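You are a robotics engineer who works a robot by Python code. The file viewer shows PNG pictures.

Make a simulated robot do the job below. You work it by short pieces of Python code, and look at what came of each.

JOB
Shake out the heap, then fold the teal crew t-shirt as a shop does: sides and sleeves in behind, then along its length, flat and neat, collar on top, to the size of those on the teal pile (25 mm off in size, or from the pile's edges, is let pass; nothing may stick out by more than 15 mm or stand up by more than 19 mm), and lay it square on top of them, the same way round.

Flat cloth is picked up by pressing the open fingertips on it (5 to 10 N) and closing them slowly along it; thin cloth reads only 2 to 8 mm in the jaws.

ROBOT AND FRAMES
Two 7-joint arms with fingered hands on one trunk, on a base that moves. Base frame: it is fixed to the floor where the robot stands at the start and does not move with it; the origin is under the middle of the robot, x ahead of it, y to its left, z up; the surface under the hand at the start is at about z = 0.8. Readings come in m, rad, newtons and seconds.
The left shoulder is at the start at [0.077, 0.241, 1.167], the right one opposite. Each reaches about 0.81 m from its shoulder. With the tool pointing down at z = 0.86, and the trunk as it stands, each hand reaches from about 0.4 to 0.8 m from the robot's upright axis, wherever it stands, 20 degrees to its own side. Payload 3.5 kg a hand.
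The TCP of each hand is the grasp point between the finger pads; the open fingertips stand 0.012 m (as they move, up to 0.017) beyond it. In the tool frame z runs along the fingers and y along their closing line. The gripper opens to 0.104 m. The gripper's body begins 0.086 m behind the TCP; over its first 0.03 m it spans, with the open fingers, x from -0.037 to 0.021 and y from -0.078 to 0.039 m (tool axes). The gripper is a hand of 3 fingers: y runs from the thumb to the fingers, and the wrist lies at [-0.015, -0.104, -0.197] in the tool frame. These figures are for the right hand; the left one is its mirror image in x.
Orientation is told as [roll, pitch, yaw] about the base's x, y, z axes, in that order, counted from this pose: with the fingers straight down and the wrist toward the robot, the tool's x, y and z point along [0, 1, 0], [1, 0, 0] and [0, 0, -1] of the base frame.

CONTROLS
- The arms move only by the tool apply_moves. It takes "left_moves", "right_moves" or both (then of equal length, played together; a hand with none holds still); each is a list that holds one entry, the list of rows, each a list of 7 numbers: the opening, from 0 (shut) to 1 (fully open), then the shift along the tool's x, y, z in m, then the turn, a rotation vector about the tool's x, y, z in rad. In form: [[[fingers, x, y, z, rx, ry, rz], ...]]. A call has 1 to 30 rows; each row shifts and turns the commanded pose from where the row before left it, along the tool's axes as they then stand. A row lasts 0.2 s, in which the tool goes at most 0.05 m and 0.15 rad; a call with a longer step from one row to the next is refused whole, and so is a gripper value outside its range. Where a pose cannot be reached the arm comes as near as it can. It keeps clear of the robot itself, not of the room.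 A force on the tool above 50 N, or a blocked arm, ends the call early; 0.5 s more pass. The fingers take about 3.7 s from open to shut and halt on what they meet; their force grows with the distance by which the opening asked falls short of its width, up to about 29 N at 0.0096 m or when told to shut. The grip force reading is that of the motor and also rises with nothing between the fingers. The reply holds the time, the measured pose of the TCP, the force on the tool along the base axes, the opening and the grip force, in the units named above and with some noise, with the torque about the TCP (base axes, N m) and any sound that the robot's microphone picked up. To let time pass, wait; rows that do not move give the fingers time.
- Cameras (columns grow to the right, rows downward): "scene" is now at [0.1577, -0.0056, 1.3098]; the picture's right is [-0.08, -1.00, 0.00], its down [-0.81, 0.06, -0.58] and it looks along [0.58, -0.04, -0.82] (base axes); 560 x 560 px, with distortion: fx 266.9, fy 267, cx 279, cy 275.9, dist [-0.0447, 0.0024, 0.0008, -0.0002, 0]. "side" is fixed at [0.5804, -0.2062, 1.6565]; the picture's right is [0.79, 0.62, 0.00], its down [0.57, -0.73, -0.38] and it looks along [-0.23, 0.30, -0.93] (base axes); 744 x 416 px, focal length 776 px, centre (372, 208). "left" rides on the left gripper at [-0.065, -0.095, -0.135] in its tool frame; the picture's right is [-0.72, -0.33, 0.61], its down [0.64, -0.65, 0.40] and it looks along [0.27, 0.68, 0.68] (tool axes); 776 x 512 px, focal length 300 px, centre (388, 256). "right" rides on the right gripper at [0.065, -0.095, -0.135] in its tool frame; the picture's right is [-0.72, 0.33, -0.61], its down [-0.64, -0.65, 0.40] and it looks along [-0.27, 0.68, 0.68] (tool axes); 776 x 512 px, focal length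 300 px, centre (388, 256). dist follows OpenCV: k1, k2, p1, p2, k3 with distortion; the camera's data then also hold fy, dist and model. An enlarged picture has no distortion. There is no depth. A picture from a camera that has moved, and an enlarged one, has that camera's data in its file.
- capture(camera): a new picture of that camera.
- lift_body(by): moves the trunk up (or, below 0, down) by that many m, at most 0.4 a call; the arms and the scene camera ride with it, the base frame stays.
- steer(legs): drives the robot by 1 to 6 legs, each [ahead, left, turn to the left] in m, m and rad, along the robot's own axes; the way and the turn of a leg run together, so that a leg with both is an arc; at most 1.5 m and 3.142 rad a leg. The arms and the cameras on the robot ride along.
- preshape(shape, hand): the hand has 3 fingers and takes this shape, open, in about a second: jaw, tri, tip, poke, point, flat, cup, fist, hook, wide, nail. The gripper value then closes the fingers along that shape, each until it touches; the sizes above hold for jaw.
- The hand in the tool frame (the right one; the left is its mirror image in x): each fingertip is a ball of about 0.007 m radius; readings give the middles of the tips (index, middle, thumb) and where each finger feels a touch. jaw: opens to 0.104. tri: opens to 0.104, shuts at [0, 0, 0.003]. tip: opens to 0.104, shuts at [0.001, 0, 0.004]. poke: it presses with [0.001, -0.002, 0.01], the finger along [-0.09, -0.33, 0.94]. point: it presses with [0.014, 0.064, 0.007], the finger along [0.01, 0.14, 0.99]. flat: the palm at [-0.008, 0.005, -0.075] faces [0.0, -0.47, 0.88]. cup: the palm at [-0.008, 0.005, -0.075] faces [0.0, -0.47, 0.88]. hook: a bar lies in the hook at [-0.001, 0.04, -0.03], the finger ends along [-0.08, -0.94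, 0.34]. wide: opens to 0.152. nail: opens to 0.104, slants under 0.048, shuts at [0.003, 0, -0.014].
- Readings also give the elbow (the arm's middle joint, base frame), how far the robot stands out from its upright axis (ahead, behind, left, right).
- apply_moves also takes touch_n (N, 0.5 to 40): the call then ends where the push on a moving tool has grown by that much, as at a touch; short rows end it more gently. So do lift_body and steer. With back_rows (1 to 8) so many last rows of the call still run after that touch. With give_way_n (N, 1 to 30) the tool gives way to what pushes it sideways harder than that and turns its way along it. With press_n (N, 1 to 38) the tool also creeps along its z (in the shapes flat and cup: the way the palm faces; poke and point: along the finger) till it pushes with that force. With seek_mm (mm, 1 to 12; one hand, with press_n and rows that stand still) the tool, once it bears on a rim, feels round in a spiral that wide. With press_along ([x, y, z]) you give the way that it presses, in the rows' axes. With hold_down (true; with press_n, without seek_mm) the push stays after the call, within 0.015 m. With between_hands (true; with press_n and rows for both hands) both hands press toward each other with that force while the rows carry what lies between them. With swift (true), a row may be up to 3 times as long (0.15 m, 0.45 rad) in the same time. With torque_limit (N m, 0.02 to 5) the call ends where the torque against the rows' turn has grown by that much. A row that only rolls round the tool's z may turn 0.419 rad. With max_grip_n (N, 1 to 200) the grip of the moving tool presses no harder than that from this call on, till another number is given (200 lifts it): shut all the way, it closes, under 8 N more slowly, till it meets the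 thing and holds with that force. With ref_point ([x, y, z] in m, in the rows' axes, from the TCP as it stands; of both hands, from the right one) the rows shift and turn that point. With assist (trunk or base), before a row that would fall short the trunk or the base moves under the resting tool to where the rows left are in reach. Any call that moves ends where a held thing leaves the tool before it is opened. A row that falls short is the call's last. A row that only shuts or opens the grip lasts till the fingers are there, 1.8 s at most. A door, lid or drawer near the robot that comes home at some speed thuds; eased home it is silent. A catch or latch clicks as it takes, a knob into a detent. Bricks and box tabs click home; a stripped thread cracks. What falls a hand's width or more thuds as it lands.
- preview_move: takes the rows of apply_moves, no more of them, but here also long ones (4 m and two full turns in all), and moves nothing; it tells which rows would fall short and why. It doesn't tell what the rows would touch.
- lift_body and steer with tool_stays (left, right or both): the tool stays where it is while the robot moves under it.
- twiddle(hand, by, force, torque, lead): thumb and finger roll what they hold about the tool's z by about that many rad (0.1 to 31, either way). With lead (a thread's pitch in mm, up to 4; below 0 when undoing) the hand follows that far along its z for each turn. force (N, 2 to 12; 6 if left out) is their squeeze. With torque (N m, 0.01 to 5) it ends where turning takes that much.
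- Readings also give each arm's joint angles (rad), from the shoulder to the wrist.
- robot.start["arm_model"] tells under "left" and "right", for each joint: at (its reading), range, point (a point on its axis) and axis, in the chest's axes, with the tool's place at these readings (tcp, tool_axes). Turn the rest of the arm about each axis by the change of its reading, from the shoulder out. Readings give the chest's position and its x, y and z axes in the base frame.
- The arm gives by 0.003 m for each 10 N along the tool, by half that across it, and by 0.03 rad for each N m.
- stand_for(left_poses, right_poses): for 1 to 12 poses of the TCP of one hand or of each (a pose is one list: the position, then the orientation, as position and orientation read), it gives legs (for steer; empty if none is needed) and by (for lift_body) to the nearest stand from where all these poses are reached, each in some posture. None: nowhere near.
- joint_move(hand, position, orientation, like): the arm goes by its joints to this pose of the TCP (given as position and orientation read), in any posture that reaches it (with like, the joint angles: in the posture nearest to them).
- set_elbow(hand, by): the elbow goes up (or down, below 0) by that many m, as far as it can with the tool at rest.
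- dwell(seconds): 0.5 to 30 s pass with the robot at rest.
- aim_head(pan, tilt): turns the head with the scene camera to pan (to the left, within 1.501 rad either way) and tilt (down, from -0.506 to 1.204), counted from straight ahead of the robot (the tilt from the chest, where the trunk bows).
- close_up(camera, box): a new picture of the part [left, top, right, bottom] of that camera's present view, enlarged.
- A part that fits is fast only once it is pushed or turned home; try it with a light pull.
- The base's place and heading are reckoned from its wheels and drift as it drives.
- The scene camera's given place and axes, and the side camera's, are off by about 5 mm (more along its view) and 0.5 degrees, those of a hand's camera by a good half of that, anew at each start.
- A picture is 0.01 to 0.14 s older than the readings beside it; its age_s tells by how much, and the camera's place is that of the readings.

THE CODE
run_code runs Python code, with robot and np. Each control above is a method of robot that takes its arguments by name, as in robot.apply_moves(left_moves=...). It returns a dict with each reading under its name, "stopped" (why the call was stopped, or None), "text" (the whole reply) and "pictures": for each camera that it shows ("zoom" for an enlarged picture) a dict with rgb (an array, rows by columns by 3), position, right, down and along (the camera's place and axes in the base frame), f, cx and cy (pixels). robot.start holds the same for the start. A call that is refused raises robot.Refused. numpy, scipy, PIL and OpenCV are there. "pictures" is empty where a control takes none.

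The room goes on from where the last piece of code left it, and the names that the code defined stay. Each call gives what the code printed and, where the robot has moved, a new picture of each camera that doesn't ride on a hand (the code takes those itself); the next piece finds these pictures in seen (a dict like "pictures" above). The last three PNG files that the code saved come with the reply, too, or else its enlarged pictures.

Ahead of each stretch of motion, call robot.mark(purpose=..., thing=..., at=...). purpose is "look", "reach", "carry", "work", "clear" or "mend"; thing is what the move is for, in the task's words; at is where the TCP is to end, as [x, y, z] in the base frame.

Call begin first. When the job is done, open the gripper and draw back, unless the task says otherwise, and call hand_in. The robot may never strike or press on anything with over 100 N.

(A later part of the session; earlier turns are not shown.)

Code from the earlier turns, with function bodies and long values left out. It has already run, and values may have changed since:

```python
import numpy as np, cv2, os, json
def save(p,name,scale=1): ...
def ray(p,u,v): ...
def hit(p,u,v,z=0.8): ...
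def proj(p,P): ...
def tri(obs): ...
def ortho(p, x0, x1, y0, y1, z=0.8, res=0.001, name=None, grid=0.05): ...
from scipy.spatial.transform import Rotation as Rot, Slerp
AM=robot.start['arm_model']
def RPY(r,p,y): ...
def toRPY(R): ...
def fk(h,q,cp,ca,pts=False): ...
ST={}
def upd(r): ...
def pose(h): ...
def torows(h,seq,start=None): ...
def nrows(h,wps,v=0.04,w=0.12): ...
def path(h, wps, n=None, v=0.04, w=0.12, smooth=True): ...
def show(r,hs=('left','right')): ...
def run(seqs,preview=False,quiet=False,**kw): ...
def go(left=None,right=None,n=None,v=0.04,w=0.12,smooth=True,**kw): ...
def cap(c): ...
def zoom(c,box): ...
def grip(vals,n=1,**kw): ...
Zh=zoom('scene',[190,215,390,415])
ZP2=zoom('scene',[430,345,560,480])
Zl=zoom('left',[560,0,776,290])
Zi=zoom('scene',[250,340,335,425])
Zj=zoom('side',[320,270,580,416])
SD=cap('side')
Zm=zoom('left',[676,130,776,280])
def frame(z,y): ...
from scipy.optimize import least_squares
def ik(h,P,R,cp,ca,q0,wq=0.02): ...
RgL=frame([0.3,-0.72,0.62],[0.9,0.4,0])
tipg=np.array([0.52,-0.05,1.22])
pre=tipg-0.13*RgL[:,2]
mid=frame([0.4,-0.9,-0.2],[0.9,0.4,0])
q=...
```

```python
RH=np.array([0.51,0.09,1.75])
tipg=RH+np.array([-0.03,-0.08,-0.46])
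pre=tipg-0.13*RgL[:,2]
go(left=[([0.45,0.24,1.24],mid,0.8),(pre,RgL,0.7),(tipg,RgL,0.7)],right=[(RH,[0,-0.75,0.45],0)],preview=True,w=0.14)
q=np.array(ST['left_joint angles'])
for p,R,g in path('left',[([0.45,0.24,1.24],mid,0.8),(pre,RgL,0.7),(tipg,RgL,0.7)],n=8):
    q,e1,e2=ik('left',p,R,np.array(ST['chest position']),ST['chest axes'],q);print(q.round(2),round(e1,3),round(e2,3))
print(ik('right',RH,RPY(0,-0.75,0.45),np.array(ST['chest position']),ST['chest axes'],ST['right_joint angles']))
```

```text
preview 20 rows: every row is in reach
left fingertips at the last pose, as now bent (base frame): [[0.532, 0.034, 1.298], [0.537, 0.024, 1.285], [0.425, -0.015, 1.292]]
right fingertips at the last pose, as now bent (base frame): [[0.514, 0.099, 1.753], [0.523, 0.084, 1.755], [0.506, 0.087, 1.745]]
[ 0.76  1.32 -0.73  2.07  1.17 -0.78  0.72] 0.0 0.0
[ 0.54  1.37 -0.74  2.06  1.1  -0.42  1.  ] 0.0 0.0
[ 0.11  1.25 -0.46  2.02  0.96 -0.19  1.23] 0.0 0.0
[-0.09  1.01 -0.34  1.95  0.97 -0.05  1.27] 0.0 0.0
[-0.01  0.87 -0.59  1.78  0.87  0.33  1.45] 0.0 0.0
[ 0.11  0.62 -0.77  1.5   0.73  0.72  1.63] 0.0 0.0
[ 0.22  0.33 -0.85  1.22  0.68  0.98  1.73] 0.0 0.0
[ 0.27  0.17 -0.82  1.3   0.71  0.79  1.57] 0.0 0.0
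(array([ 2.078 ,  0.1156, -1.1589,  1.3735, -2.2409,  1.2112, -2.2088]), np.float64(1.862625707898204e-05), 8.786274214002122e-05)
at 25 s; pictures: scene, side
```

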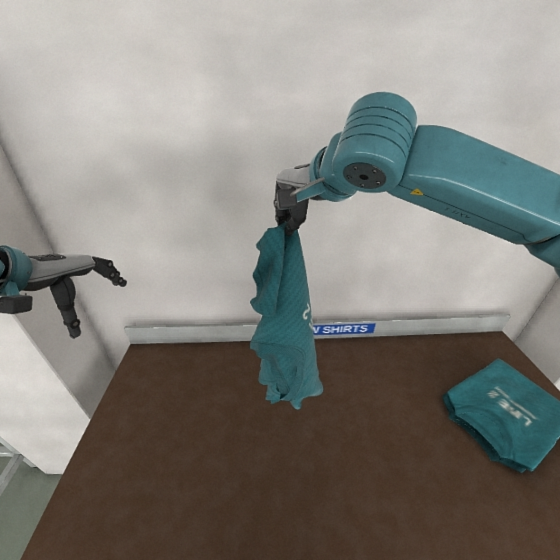

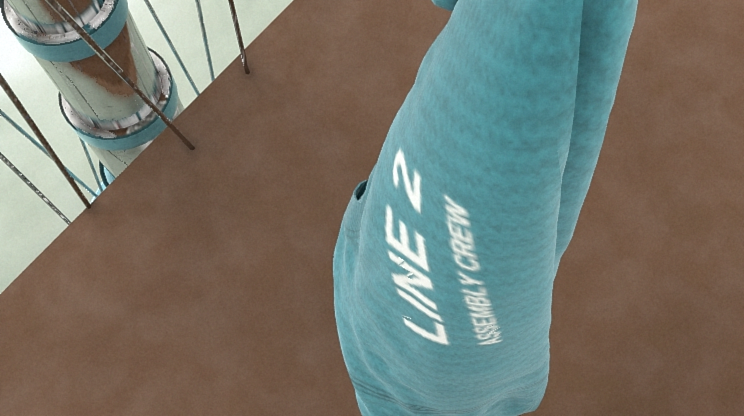

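```python
robot.mark(purpose='reach',thing='teal crew t-shirt (right shoulder)',at=list(tipg))
pre=np.array([0.42,0.125,1.20])
go(left=[([0.44,0.25,1.24],mid,0.8),(pre,RgL,0.65)],right=[(RH,[0,-0.7,0.34],0)],w=0.13)
upd(robot.dwell(seconds=1.5))
S=cap('scene');Lc=cap('left');save(Lc,'b.png',1.3)
u=proj(S,tipg);Zs=zoom('scene',[u[0]-90,u[1]-100,u[0]+70,u[1]+60]);save(Zs,'a.png',1.8)
```

```text
t 28.8 stopped: None
left [0.4189, 0.1246, 1.201] [-2.244, -0.009, 0.398] F [4.2, -0.2, 0.6] w 0.067 gf 0.0 q [0.134, 0.379, -0.822, 1.155, 0.6, 1.11, 1.834]
right [0.5097, 0.0889, 1.7509] [-0.002, -0.696, 0.344] F [-0.2, 0.9, 0.2] w 0.0026 gf 29.3 q [2.135, 0.049, -1.183, 1.285, -2.231, 1.314, -2.178]
  > left joints allow a turn about the tool's z of: [0.524, -1.222]
  > right joints allow a turn about the tool's z of: [1.047, -0.524]
at 31 s; pictures: scene, side, b.png, a.png
```

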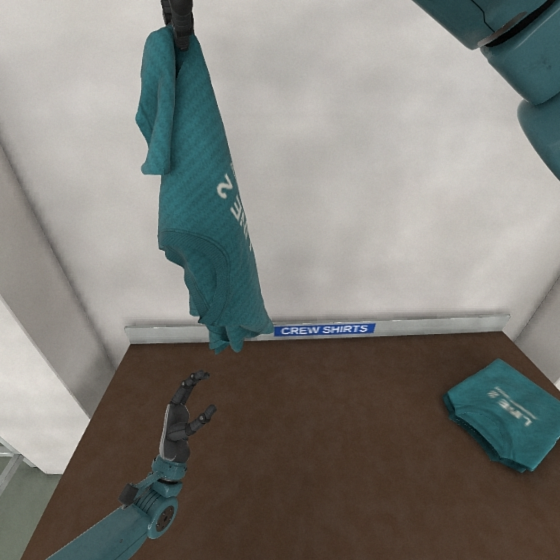

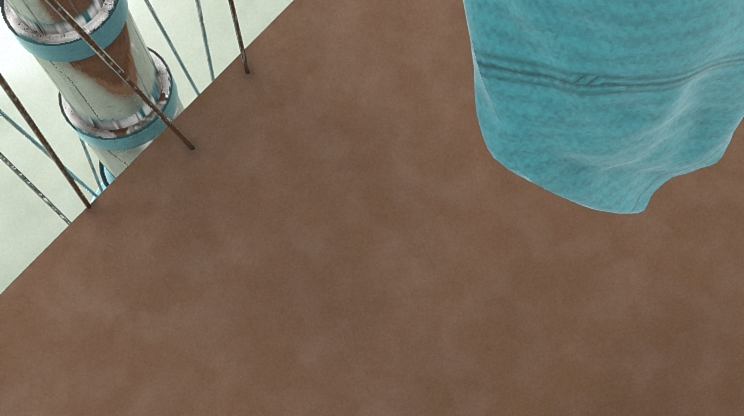

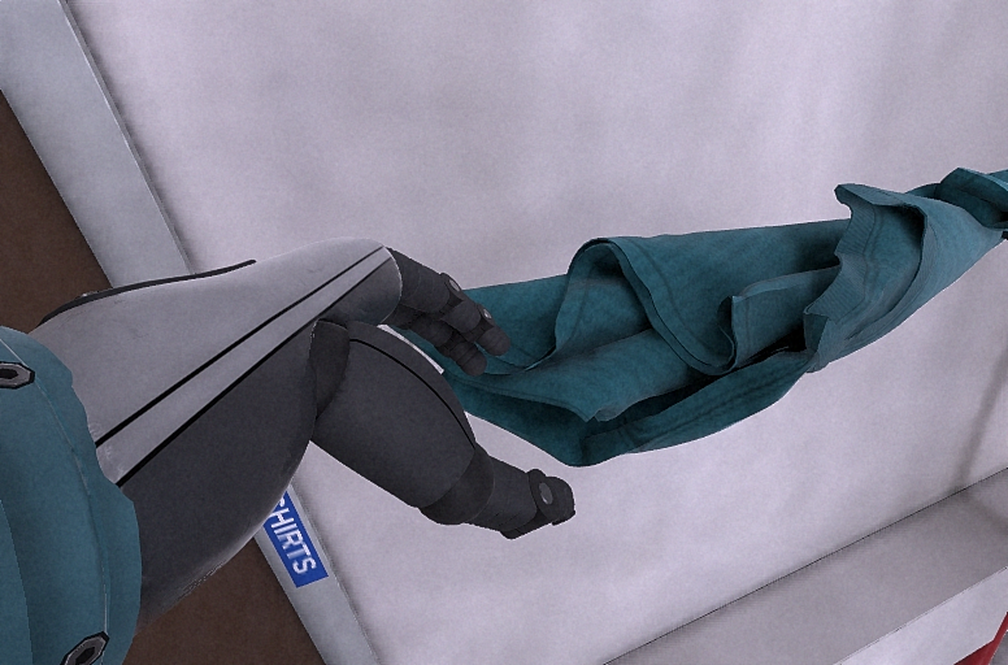

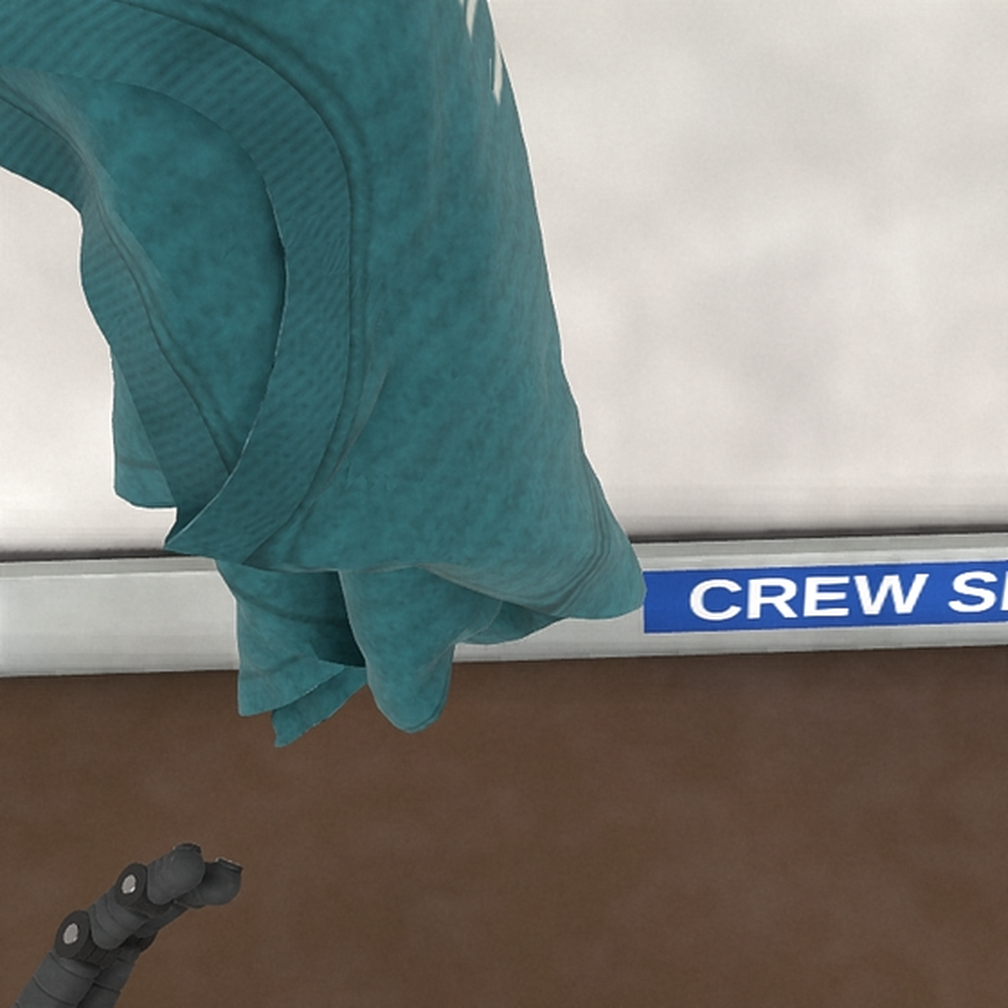

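```python
SD=cap('side')
Zl=zoom('left',[400,230,660,400]);save(Zl,'b.png',1.4)
print('neck',tri([(Zs,165/1.8,545/1.8),(Lc,808/1.3,372/1.3)]))
print('bump',tri([(Zs,420/1.8,570/1.8),(Lc,770/1.3,405/1.3)]))
print('tip',tri([(Zs,555/1.8,612/1.8),(Lc,640/1.3,450/1.3),(SD,478,62)]),tri([(Zs,555/1.8,612/1.8),(SD,478,62)]))
print('sleeve',tri([(Zs,620/1.8,615/1.8),(Lc,580/1.3,465/1.3),(SD,492,158)]))
print('cuff',tri([(Zs,410/1.8,732/1.8),(SD,640,212)]))
print('hemfold',tri([(Zs,140/1.8,505/1.8),(Lc,735/1.3,370/1.3)]),tri([(Zs,140/1.8,505/1.8),(Lc,590/1.3,240/1.3)]))
```

```text
neck (array([0.421 , 0.0999, 1.3807]), array([0.0131, 0.0131]))
bump (array([0.4343, 0.0528, 1.3672]), array([0.0057, 0.0057]))
tip (array([0.4805, 0.0136, 1.2989]), array([0.0022, 0.0041, 0.0038])) (array([0.4818, 0.0137, 1.2938]), array([0.0008, 0.0008]))
sleeve (array([ 0.5128, -0.0099,  1.2626]), array([0.0039, 0.0041, 0.0053]))
cuff (array([0.6033, 0.0923, 1.0982]), array([0.0051, 0.0051]))
hemfold (array([0.4491, 0.1058, 1.3618]), array([0.0241, 0.0241])) (array([0.5343, 0.162 , 1.3014]), array([0.0054, 0.0054]))
at 31 s; pictures: b.png
```

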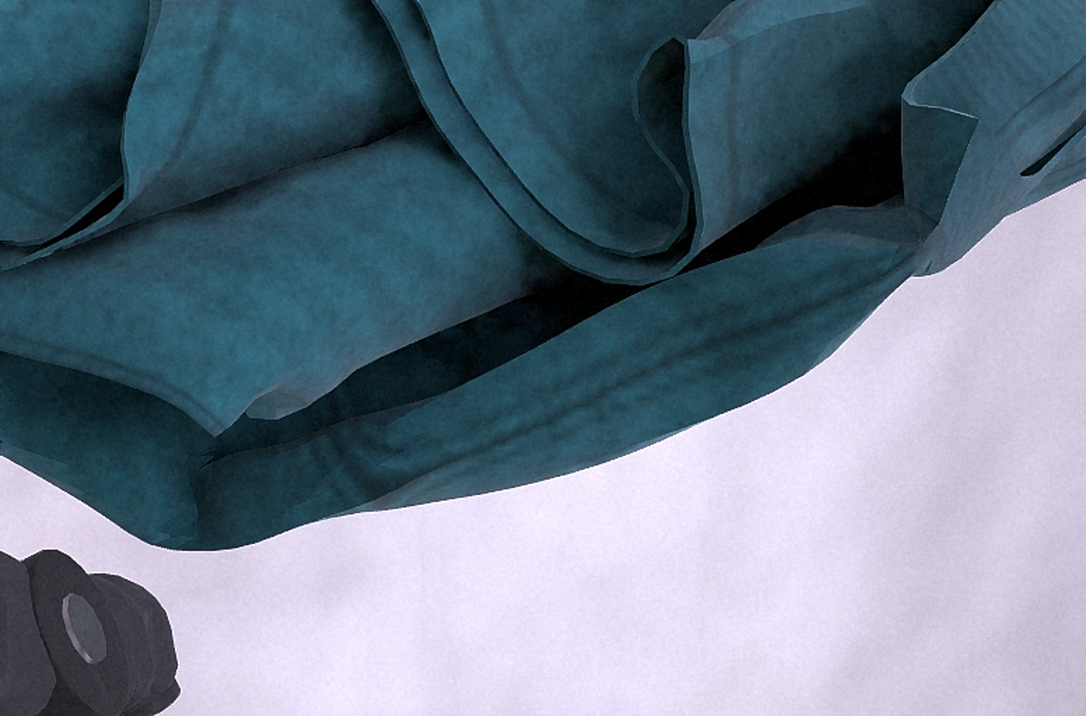

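```python
print('cuff',tri([(Zs,410/1.8,732/1.8),(Zl,215/1.4,435/1.4)]))
print('tip',tri([(Zs,540/1.8,612/1.8),(Zl,360/1.4,465/1.4)]))
print('neckbase',tri([(Zs,240/1.8,562/1.8),(Zl,915/1.4,262/1.4)]))
RgL=frame([0.42,-0.62,0.65],[0.8,0.58,0])
tipg=np.array([0.484,0.024,1.326])
for s in (-0.033,0,0.033): print(s,proj(Zl,tipg+s*RgL[:,1])*1.4,proj(Zs,tipg+s*RgL[:,1])*1.8)
go(left=[(tipg-0.06*RgL[:,2],RgL,0.5),(tipg,RgL,0.5)],preview=True,v=0.02)
```

```text
cuff (array([0.4665, 0.0614, 1.2551]), array([0.0024, 0.0024]))
tip (array([0.4819, 0.0207, 1.2967]), array([0.0021, 0.0021]))
neckbase (array([0.4215, 0.0879, 1.3773]), array([0.0059, 0.0059]))
-0.033 [538.8491 553.8641] [580.905  599.7244]
0 [460.4177 418.6559] [520.0745 537.3356]
0.033 [390.5953 298.2888] [464.0057 479.8303]
preview 9 rows: every row is in reach
left fingertips at the last pose, as now bent (base frame): [[0.517, 0.049, 1.335], [0.523, 0.04, 1.322], [0.452, -0.001, 1.328]]
at 31 s; pictures: scene, side
```

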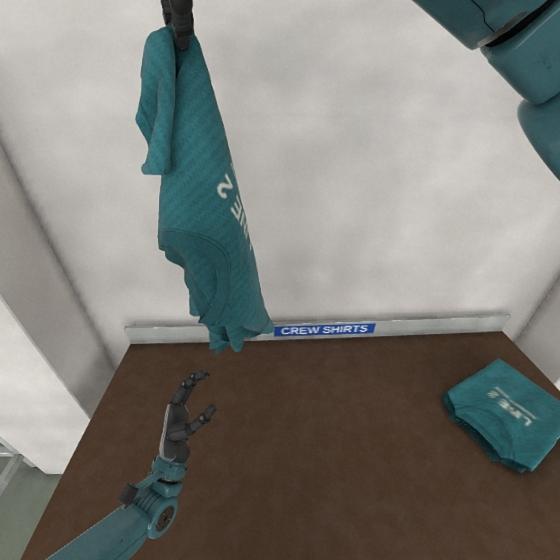

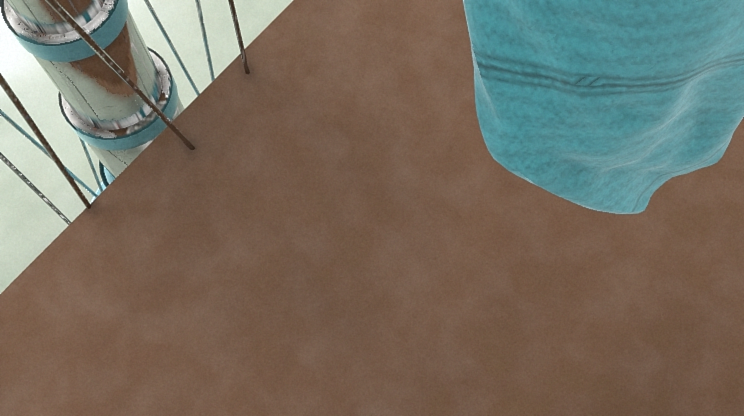

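```python
def epi(p,u,v,others,ds):
    o,d=ray(p,u,v)
    for s in ds:
        X=o+s*d;print(round(s,3),X,[np.round(proj(q,X)*k_) for q,k_ in others])
epi(Zl,215/1.4,435/1.4,[(Zs,1.8),(SD,1)],np.arange(0.2,0.42,0.02))
print('hem bend');epi(Zl,650/1.4,283/1.4,[(Zs,1.8),(SD,1)],np.arange(0.24,0.42,0.02))
Rc=cap('right');save(Rc,'a.png',1.3)
```

```text
0.2 [0.4182 0.1    1.2321] [array([285., 916.]), array([464., -25.])]
0.22 [0.4325 0.0878 1.2387] [array([328., 861.]), array([472.,  -8.])]
0.24 [0.4469 0.0755 1.2454] [array([370., 808.]), array([481.,   9.])]
0.26 [0.4612 0.0632 1.252 ] [array([410., 756.]), array([489.,  27.])]
0.28 [0.4755 0.0509 1.2586] [array([449., 706.]), array([499.,  46.])]
0.3 [0.4898 0.0386 1.2653] [array([487., 658.]), array([509.,  67.])]
0.32 [0.5041 0.0263 1.2719] [array([523., 611.]), array([519.,  88.])]
0.34 [0.5184 0.014  1.2785] [array([559., 566.]), array([530., 111.])]
0.36 [0.5327 0.0017 1.2852] [array([593., 522.]), array([542., 135.])]
0.38 [ 0.547  -0.0106  1.2918] [array([627., 479.]), array([554., 161.])]
0.4 [ 0.5614 -0.0229  1.2984] [array([659., 438.]), array([568., 189.])]
hem bend
0.24 [0.4189 0.0995 1.313 ] [array([250., 742.]), array([ 480., -116.])]
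0.26 [0.4309 0.0892 1.3253] [array([287., 679.]), array([ 490., -111.])]
0.28 [0.4429 0.079  1.3376] [array([323., 616.]), array([ 501., -106.])]
0.3 [0.4549 0.0687 1.3498] [array([359., 554.]), array([ 512., -100.])]
0.32 [0.4669 0.0584 1.3621] [array([394., 493.]), array([525., -94.])]
0.34 [0.4788 0.0481 1.3744] [array([429., 433.]), array([539., -88.])]
0.36 [0.4908 0.0378 1.3866] [array([463., 373.]), array([554., -81.])]
0.38 [0.5028 0.0275 1.3989] [array([497., 315.]), array([571., -73.])]
0.4 [0.5148 0.0172 1.4112] [array([530., 257.]), array([590., -64.])]
at 31 s; pictures: a.png
```

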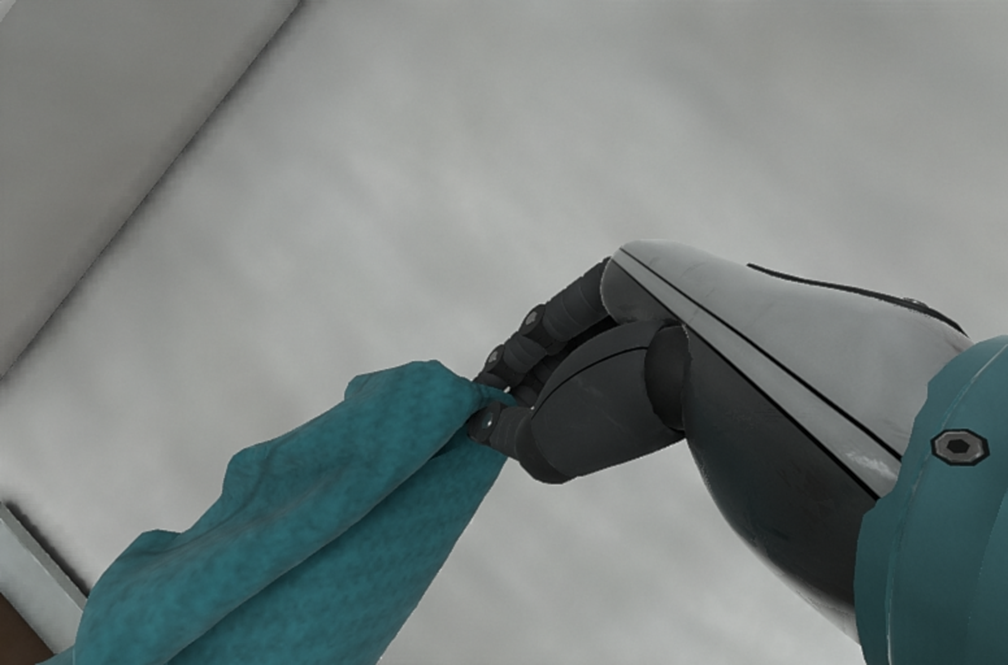

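```python
zt,yt=RgL[:,2],RgL[:,1]
go(left=[(tipg-0.13*zt-0.045*yt,RgL,0.5),(tipg-0.065*zt-0.04*yt,RgL,0.45),(tipg-0.045*zt-0.008*yt,RgL,0.45)],v=0.018)
Lc=cap('left');Zl=zoom('left',[330,210,630,420]);save(Zl,'b.png',1.4)
u=proj(S,tipg);Zs=zoom('scene',[u[0]-80,u[1]-80,u[0]+50,u[1]+50]);save(Zs,'a.png',1.8)
```

```text
t 33.4 stopped: None
left [0.4585, 0.0476, 1.2969] [-2.29, -0.021, 0.607] F [3.8, 0.0, 0.4] w 0.047 gf 0.0 q [0.112, 0.133, -0.677, 1.419, 0.696, 0.84, 1.41]
  > left joints allow a turn about the tool's z of: [1.047, -1.571]
at 34 s; pictures: scene, side, b.png, a.png
```

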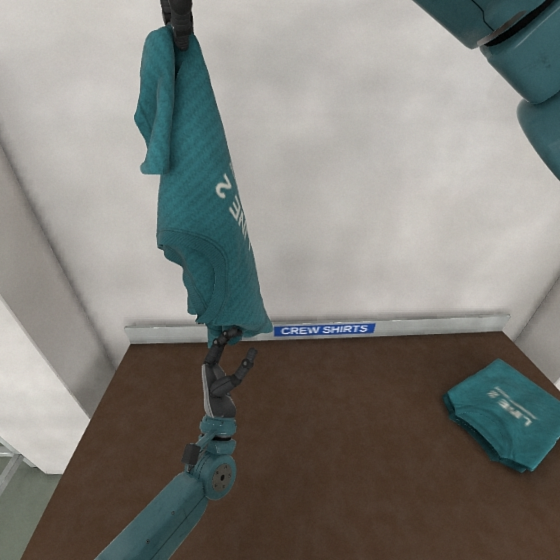

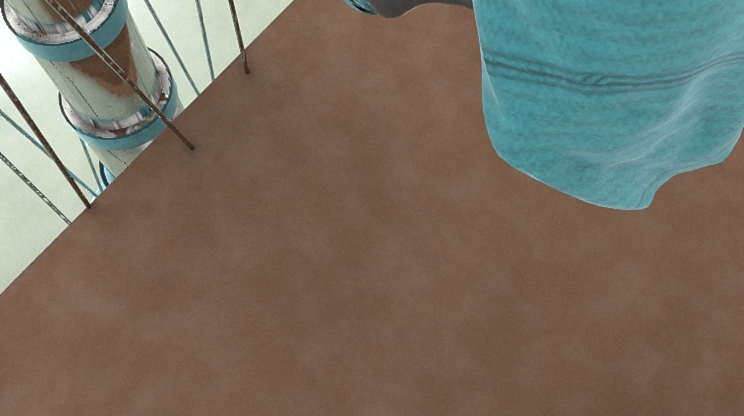

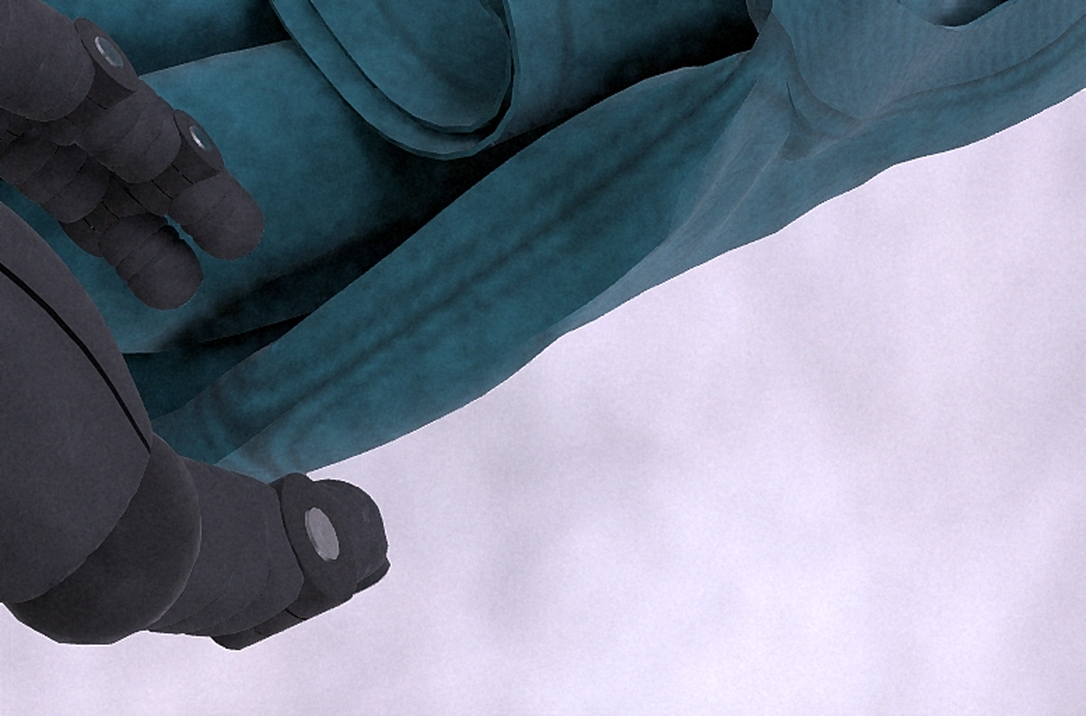

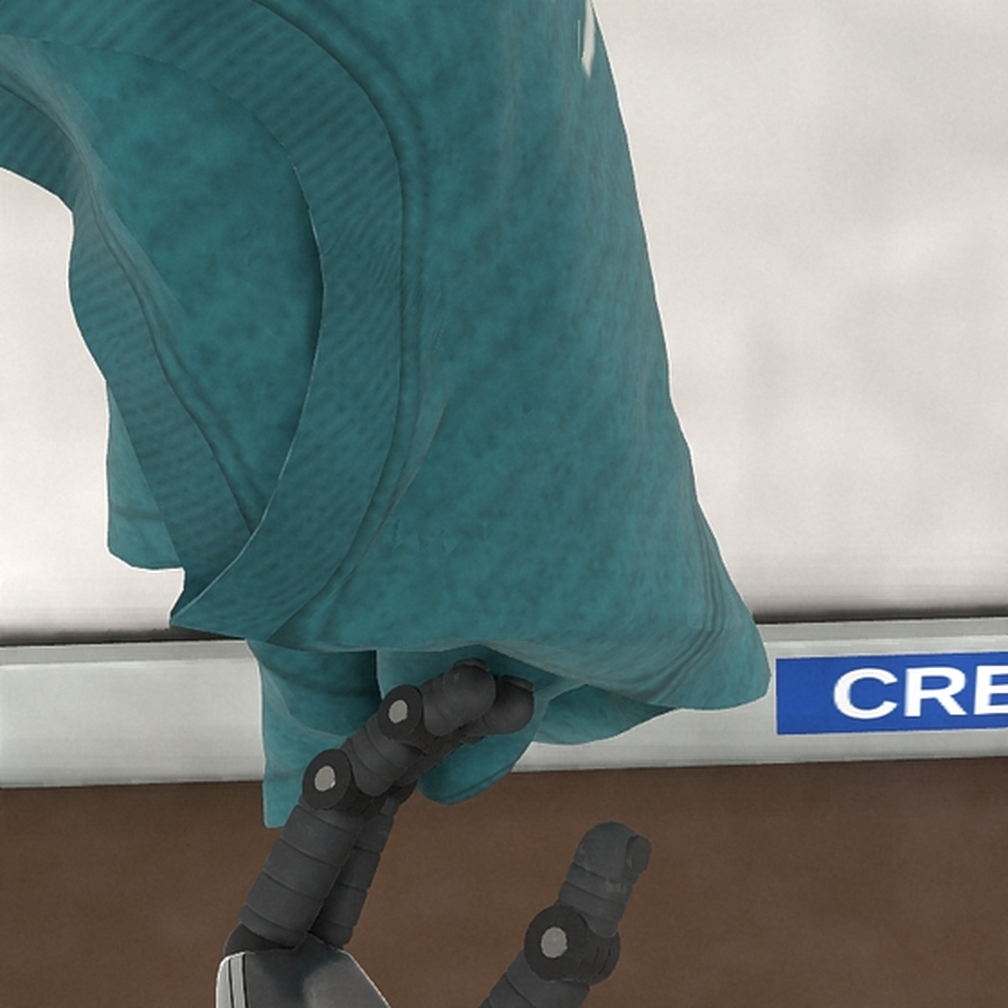

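```python
T,res=tri([(Zs,650/1.8,700/1.8),(Zl,240/1.4,425/1.4)]);print(T,res)
N,res=tri([(Zs,270/1.8,640/1.8),(Zl,752/1.4,65/1.4)]);print(N,res)
P,R=pose('left');print('in tool',R.T@(T-P),R.T@(N-P))
d=(N-T)/np.linalg.norm(N-T);g=T+0.018*d;print('target in tool',R.T@(g-P))
tgt=g+0.022*zt
print(tgt,tipg)
go(left=[(tgt,RgL,0.45)],v=0.015)
Lc=cap('left');Zl=zoom('left',[330,210,630,420]);save(Zl,'b.png',1.4)
Zs=zoom('scene',[u[0]-80,u[1]-80,u[0]+50,u[1]+50]);save(Zs,'a.png',1.8)
```

```text
[0.4857 0.0213 1.2959] [0.0029 0.0029]
[0.4271 0.0893 1.3761] [0.0067 0.0067]
in tool [0.0253 0.0073 0.0272] [-0.094  -0.0003  0.0129]
target in tool [0.0075 0.0062 0.025 ]
[0.4862 0.0177 1.3223] [0.484 0.024 1.326]
t 36.2 stopped: None
left [0.4863, 0.0186, 1.3225] [-2.286, -0.014, 0.616] F [3.9, 0.2, 0.2] w 0.047 gf 0.0 q [0.185, 0.035, -0.658, 1.382, 0.712, 0.764, 1.344]
  > left joints allow a turn about the tool's z of: [1.047, -3.316]
at 37 s; pictures: scene, side, b.png, a.png
```

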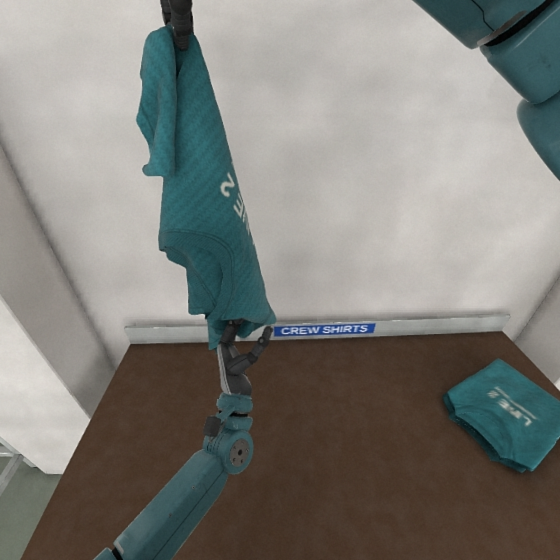

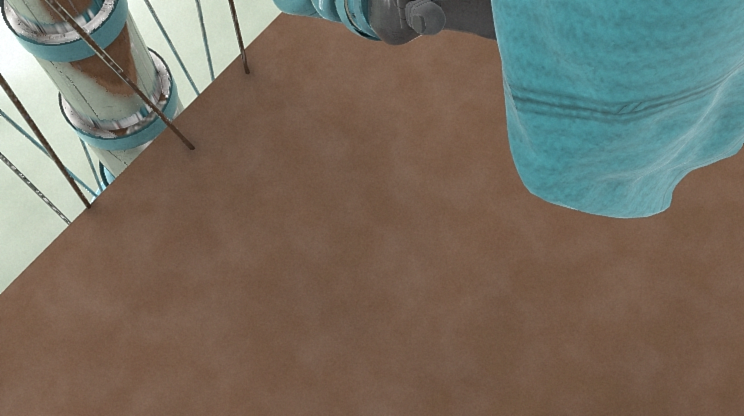

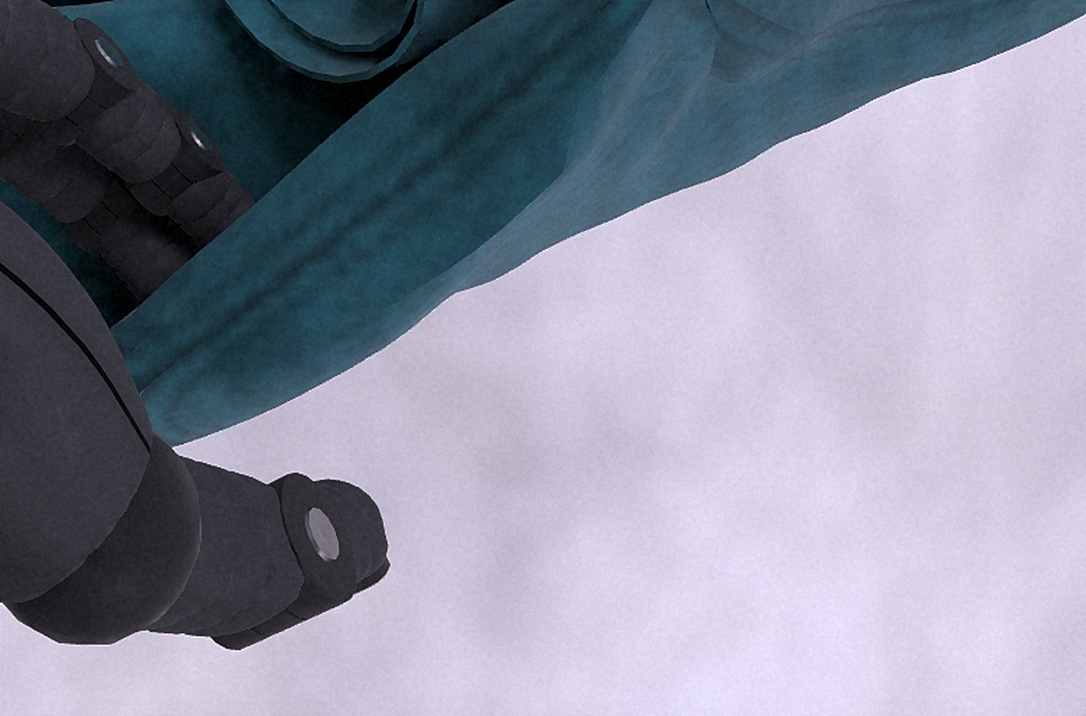

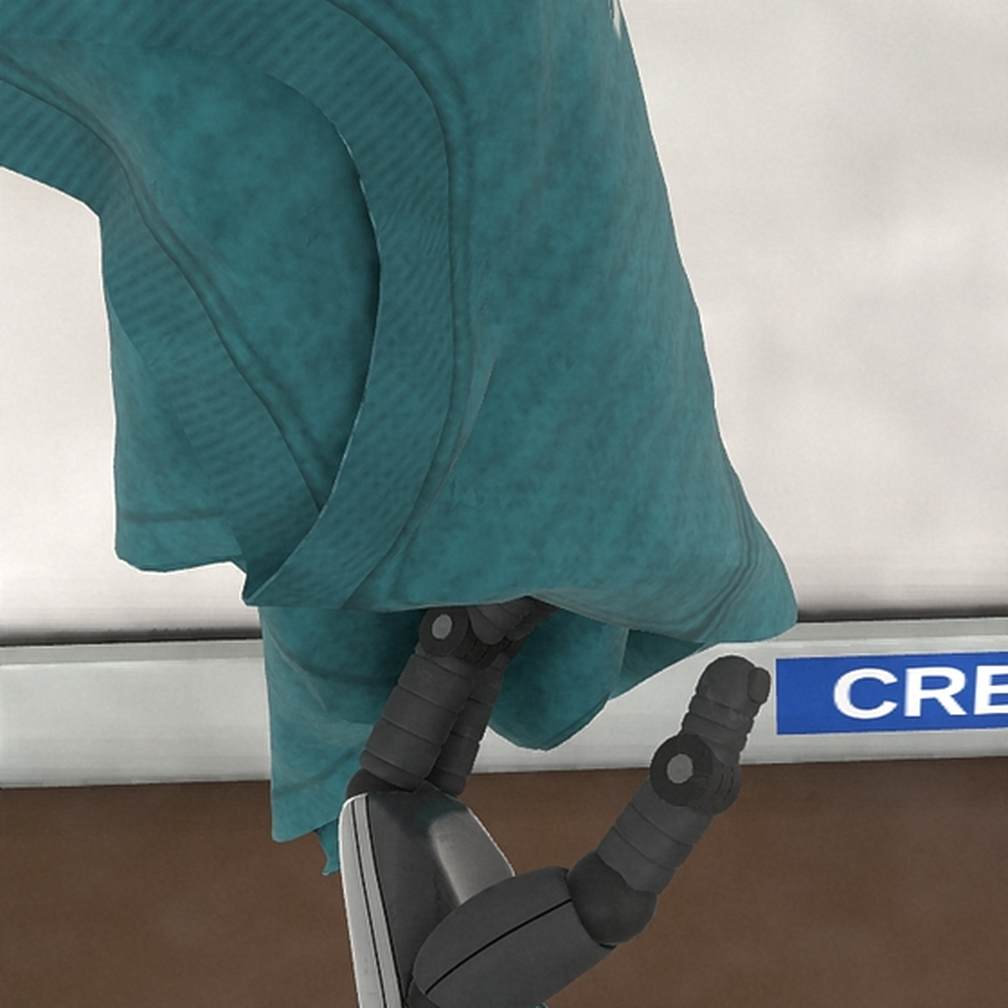

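```python
SD=cap('side')
T,res=tri([(Zs,695/1.8,643/1.8),(Zl,140/1.4,400/1.4)]);print(T,res)
T2,res=tri([(Zs,695/1.8,643/1.8),(SD,510,97)]);print(T2,res)
B,res=tri([(Zs,545/1.8,592/1.8),(Zl,455/1.4,292/1.4)]);print(B,res)
P,R=pose('left');print('in tool',R.T@(T-P),R.T@(T2-P),R.T@(B-P))
# seam ray in tool frame, cut with plane y=const
for uv in [(240,315),(330,235),(450,135)]:
    o,d=ray(Zl,uv[0]/1.4,uv[1]/1.4);o=R.T@(o-P);d=R.T@d
    print(uv,[np.round(o+d*(yy-o[1])/d[1],3) for yy in (0.0,0.008,0.016)])
```

```text
[0.5008 0.0091 1.301 ] [0.0027 0.0027]
[0.5075 0.0067 1.2924] [0.0003 0.0003]
[0.4649 0.0349 1.3501] [0.0065 0.0065]
in tool [ 0.0269  0.006  -0.0019] [ 0.0373  0.01   -0.0032] [-0.0378 -0.0077 -0.0012]
(240, 315) [array([-0.005,  0.   , -0.013]), array([-0.   ,  0.008, -0.003]), array([0.005, 0.016, 0.007])]
(330, 235) [array([-0.025,  0.   , -0.014]), array([-0.022,  0.008, -0.004]), array([-0.019,  0.016,  0.006])]
(450, 135) [array([-0.049,  0.   , -0.014]), array([-0.048,  0.008, -0.004]), array([-0.046,  0.016,  0.006])]
at 37 s; pictures: none, as the robot has not moved
```

```python
robot.mark(purpose='work',thing='teal crew t-shirt (pinch right shoulder)',at=list(P+0.017*R[:,2]))
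p2=P+0.017*R[:,2]+0.004*R[:,0]+0.002*R[:,1]
seq=[(P+(p2-P)*s,R,g) for s,g in [(0.4,0.4),(0.8,0.32),(1,0.24),(1,0.12),(1,0.0),(1,0.0)]]
run({'left':seq})
Lc=cap('left');Zl=zoom('left',[330,210,630,420]);save(Zl,'b.png',1.4)
Zs=zoom('scene',[u[0]-80,u[1]-80,u[0]+50,u[1]+50]);save(Zs,'a.png',1.8)
```

```text
t 40.1 stopped: None
left [0.497, 0.0064, 1.33] [-2.286, -0.014, 0.616] F [4.0, 0.0, -0.2] w 0.0078 gf 29.4 q [0.22, -0.002, -0.654, 1.347, 0.714, 0.75, 1.332]
  > left_mean force: [4.02, 0.14, 0.03]
  > right_mean force: [0.13, 1.27, -0.93]
  > left joints allow a turn about the tool's z of: [0.873, -3.316]
at 41 s; pictures: scene, side, b.png, a.png
```

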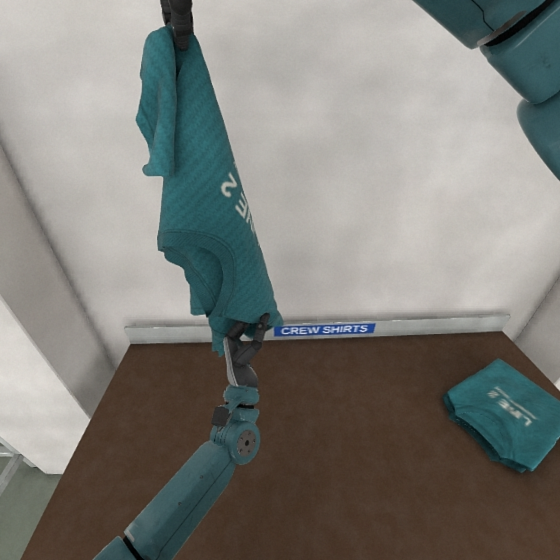

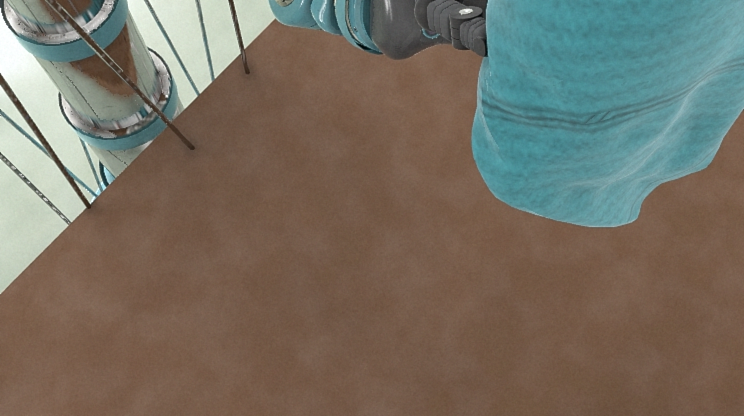

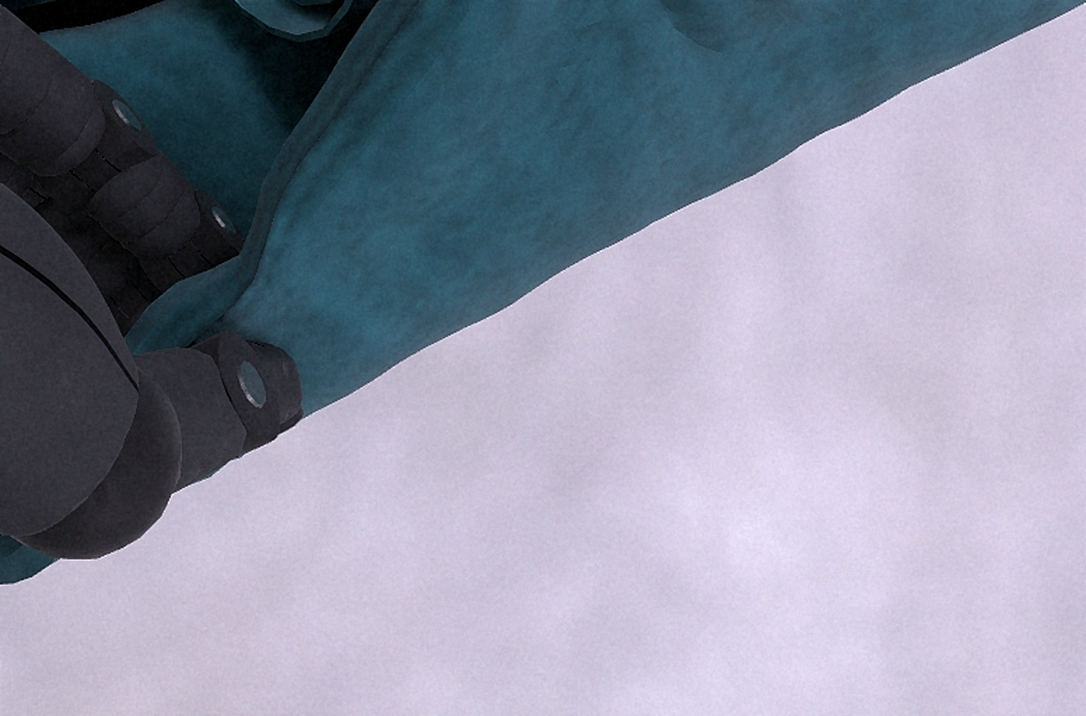

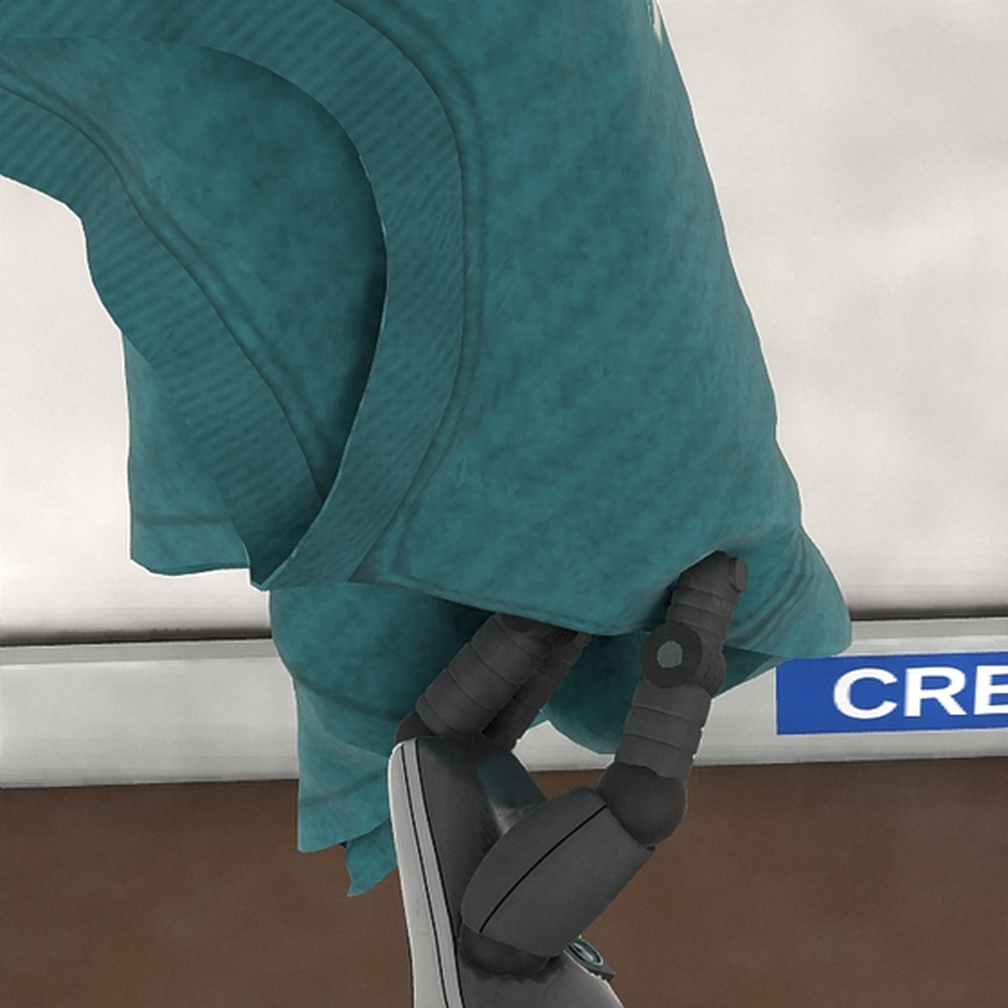

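```python
mid2=frame([0.45,-0.85,-0.2],[0.88,0.45,0.1])
WL=[([0.50,0.10,1.42],mid2,0),([0.52,0.14,1.70],[0,-0.6,0.0],0)]
WR=[([0.52,-0.08,1.70],[0,-0.65,0.3],0),([0.52,-0.10,1.42],[0,-0.5,0.3],0)]
n=26
a=path('left',WL,n);b=path('right',WR,n)
print([round(float(np.linalg.norm(x[0]-y[0])),2) for x,y in zip(a,b)])
print([np.round(x[0]-y[0],2).tolist() for x,y in zip(a,b)][::4])
run({'left':a,'right':b},preview=True);
```

```text
[0.41, 0.4, 0.38, 0.37, 0.36, 0.35, 0.34, 0.34, 0.33, 0.33, 0.31, 0.29, 0.27, 0.24, 0.23, 0.22, 0.21, 0.21, 0.22, 0.23, 0.24, 0.26, 0.29, 0.31, 0.34, 0.37]
[[-0.01, -0.06, -0.41], [-0.02, 0.05, -0.35], [-0.02, 0.15, -0.3], [-0.02, 0.19, -0.18], [-0.01, 0.21, -0.04], [-0.01, 0.22, 0.1], [-0.0, 0.24, 0.24]]
preview 26 rows: every row is in reach
left fingertips at the last pose, as now bent (base frame): [[0.528, 0.136, 1.702], [0.527, 0.153, 1.701], [0.517, 0.142, 1.697]]
right fingertips at the last pose, as now bent (base frame): [[0.527, -0.091, 1.42], [0.534, -0.107, 1.421], [0.516, -0.101, 1.416]]
at 42 s; pictures: scene, side
```

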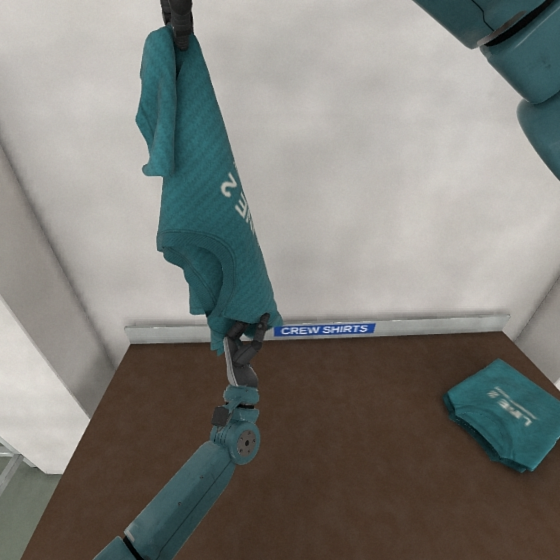

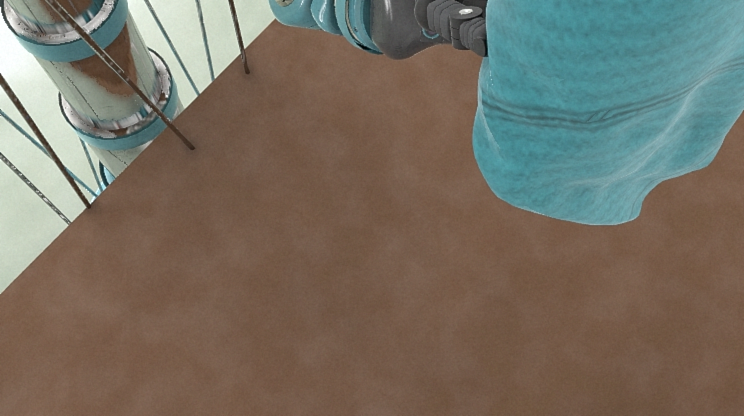

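```python
PL,RL=pose('left');PR,RR=pose('right')
n=24
rel0=PL-PR;a0=np.arctan2(rel0[2],rel0[1]);a1=np.arctan2(0.29,0.23)
PLend=np.array([0.52,0.14,1.70]);PRend=PLend-np.array([0,0.23,0.29])
c0=(PL+PR)/2;c1=(PLend+PRend)/2
sl=Slerp([0,0.45,1],Rot.from_matrix([RL,mid2,RPY(0,-0.6,0.0)]));sr=Slerp([0,1],Rot.from_matrix([RR,RPY(0,-0.5,0.3)]))
a=[];b=[]
for i in range(1,n+1):
    s=i/n;ang=a0+(a1-a0)*s;rad=np.interp(s,[0,0.2,1],[np.linalg.norm(rel0[1:]),0.37,0.37])
    c=c0+(c1-c0)*s;rel=np.array([rel0[0]*(1-s),rad*np.cos(ang),rad*np.sin(ang)])
    a.append((c+rel/2,sl(s).as_matrix(),0));b.append((c-rel/2,sr(s).as_matrix(),0))
r=run({'left':a,'right':b},preview=True)
if 'every row is in reach' in r['text']:
    robot.mark(purpose='work',thing='teal crew t-shirt (shake out: open it between the hands)',at=list(PLend))
    run({'left':a,'right':b})
    S=cap('scene');save(S,'a.png',1.8)
```

```text
preview 24 rows: every row is in reach
left fingertips at the last pose, as now bent (base frame): [[0.528, 0.135, 1.702], [0.527, 0.152, 1.701], [0.517, 0.141, 1.696]]
right fingertips at the last pose, as now bent (base frame): [[0.527, -0.081, 1.41], [0.534, -0.097, 1.411], [0.516, -0.091, 1.406]]
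t 47.7 stopped: None
left [0.5206, 0.1404, 1.7] [0.002, -0.597, 0.0] F [0.4, 0.2, -1.5] w 0.0015 gf 29.0 q [1.754, 0.384, -0.745, 1.714, 0.628, -1.824, 0.771]
right [0.5211, -0.0909, 1.4101] [-0.003, -0.501, 0.298] F [0.0, 0.9, 1.3] w 0.0022 gf 29.0 q [1.388, 0.73, -1.306, 2.114, -2.642, 1.208, -1.979]
  > left joints allow a turn about the tool's z of: [1.92, -1.92]
  > right joints allow a turn about the tool's z of: [5.411, -0.698]
at 48 s; pictures: scene, side, a.png
```

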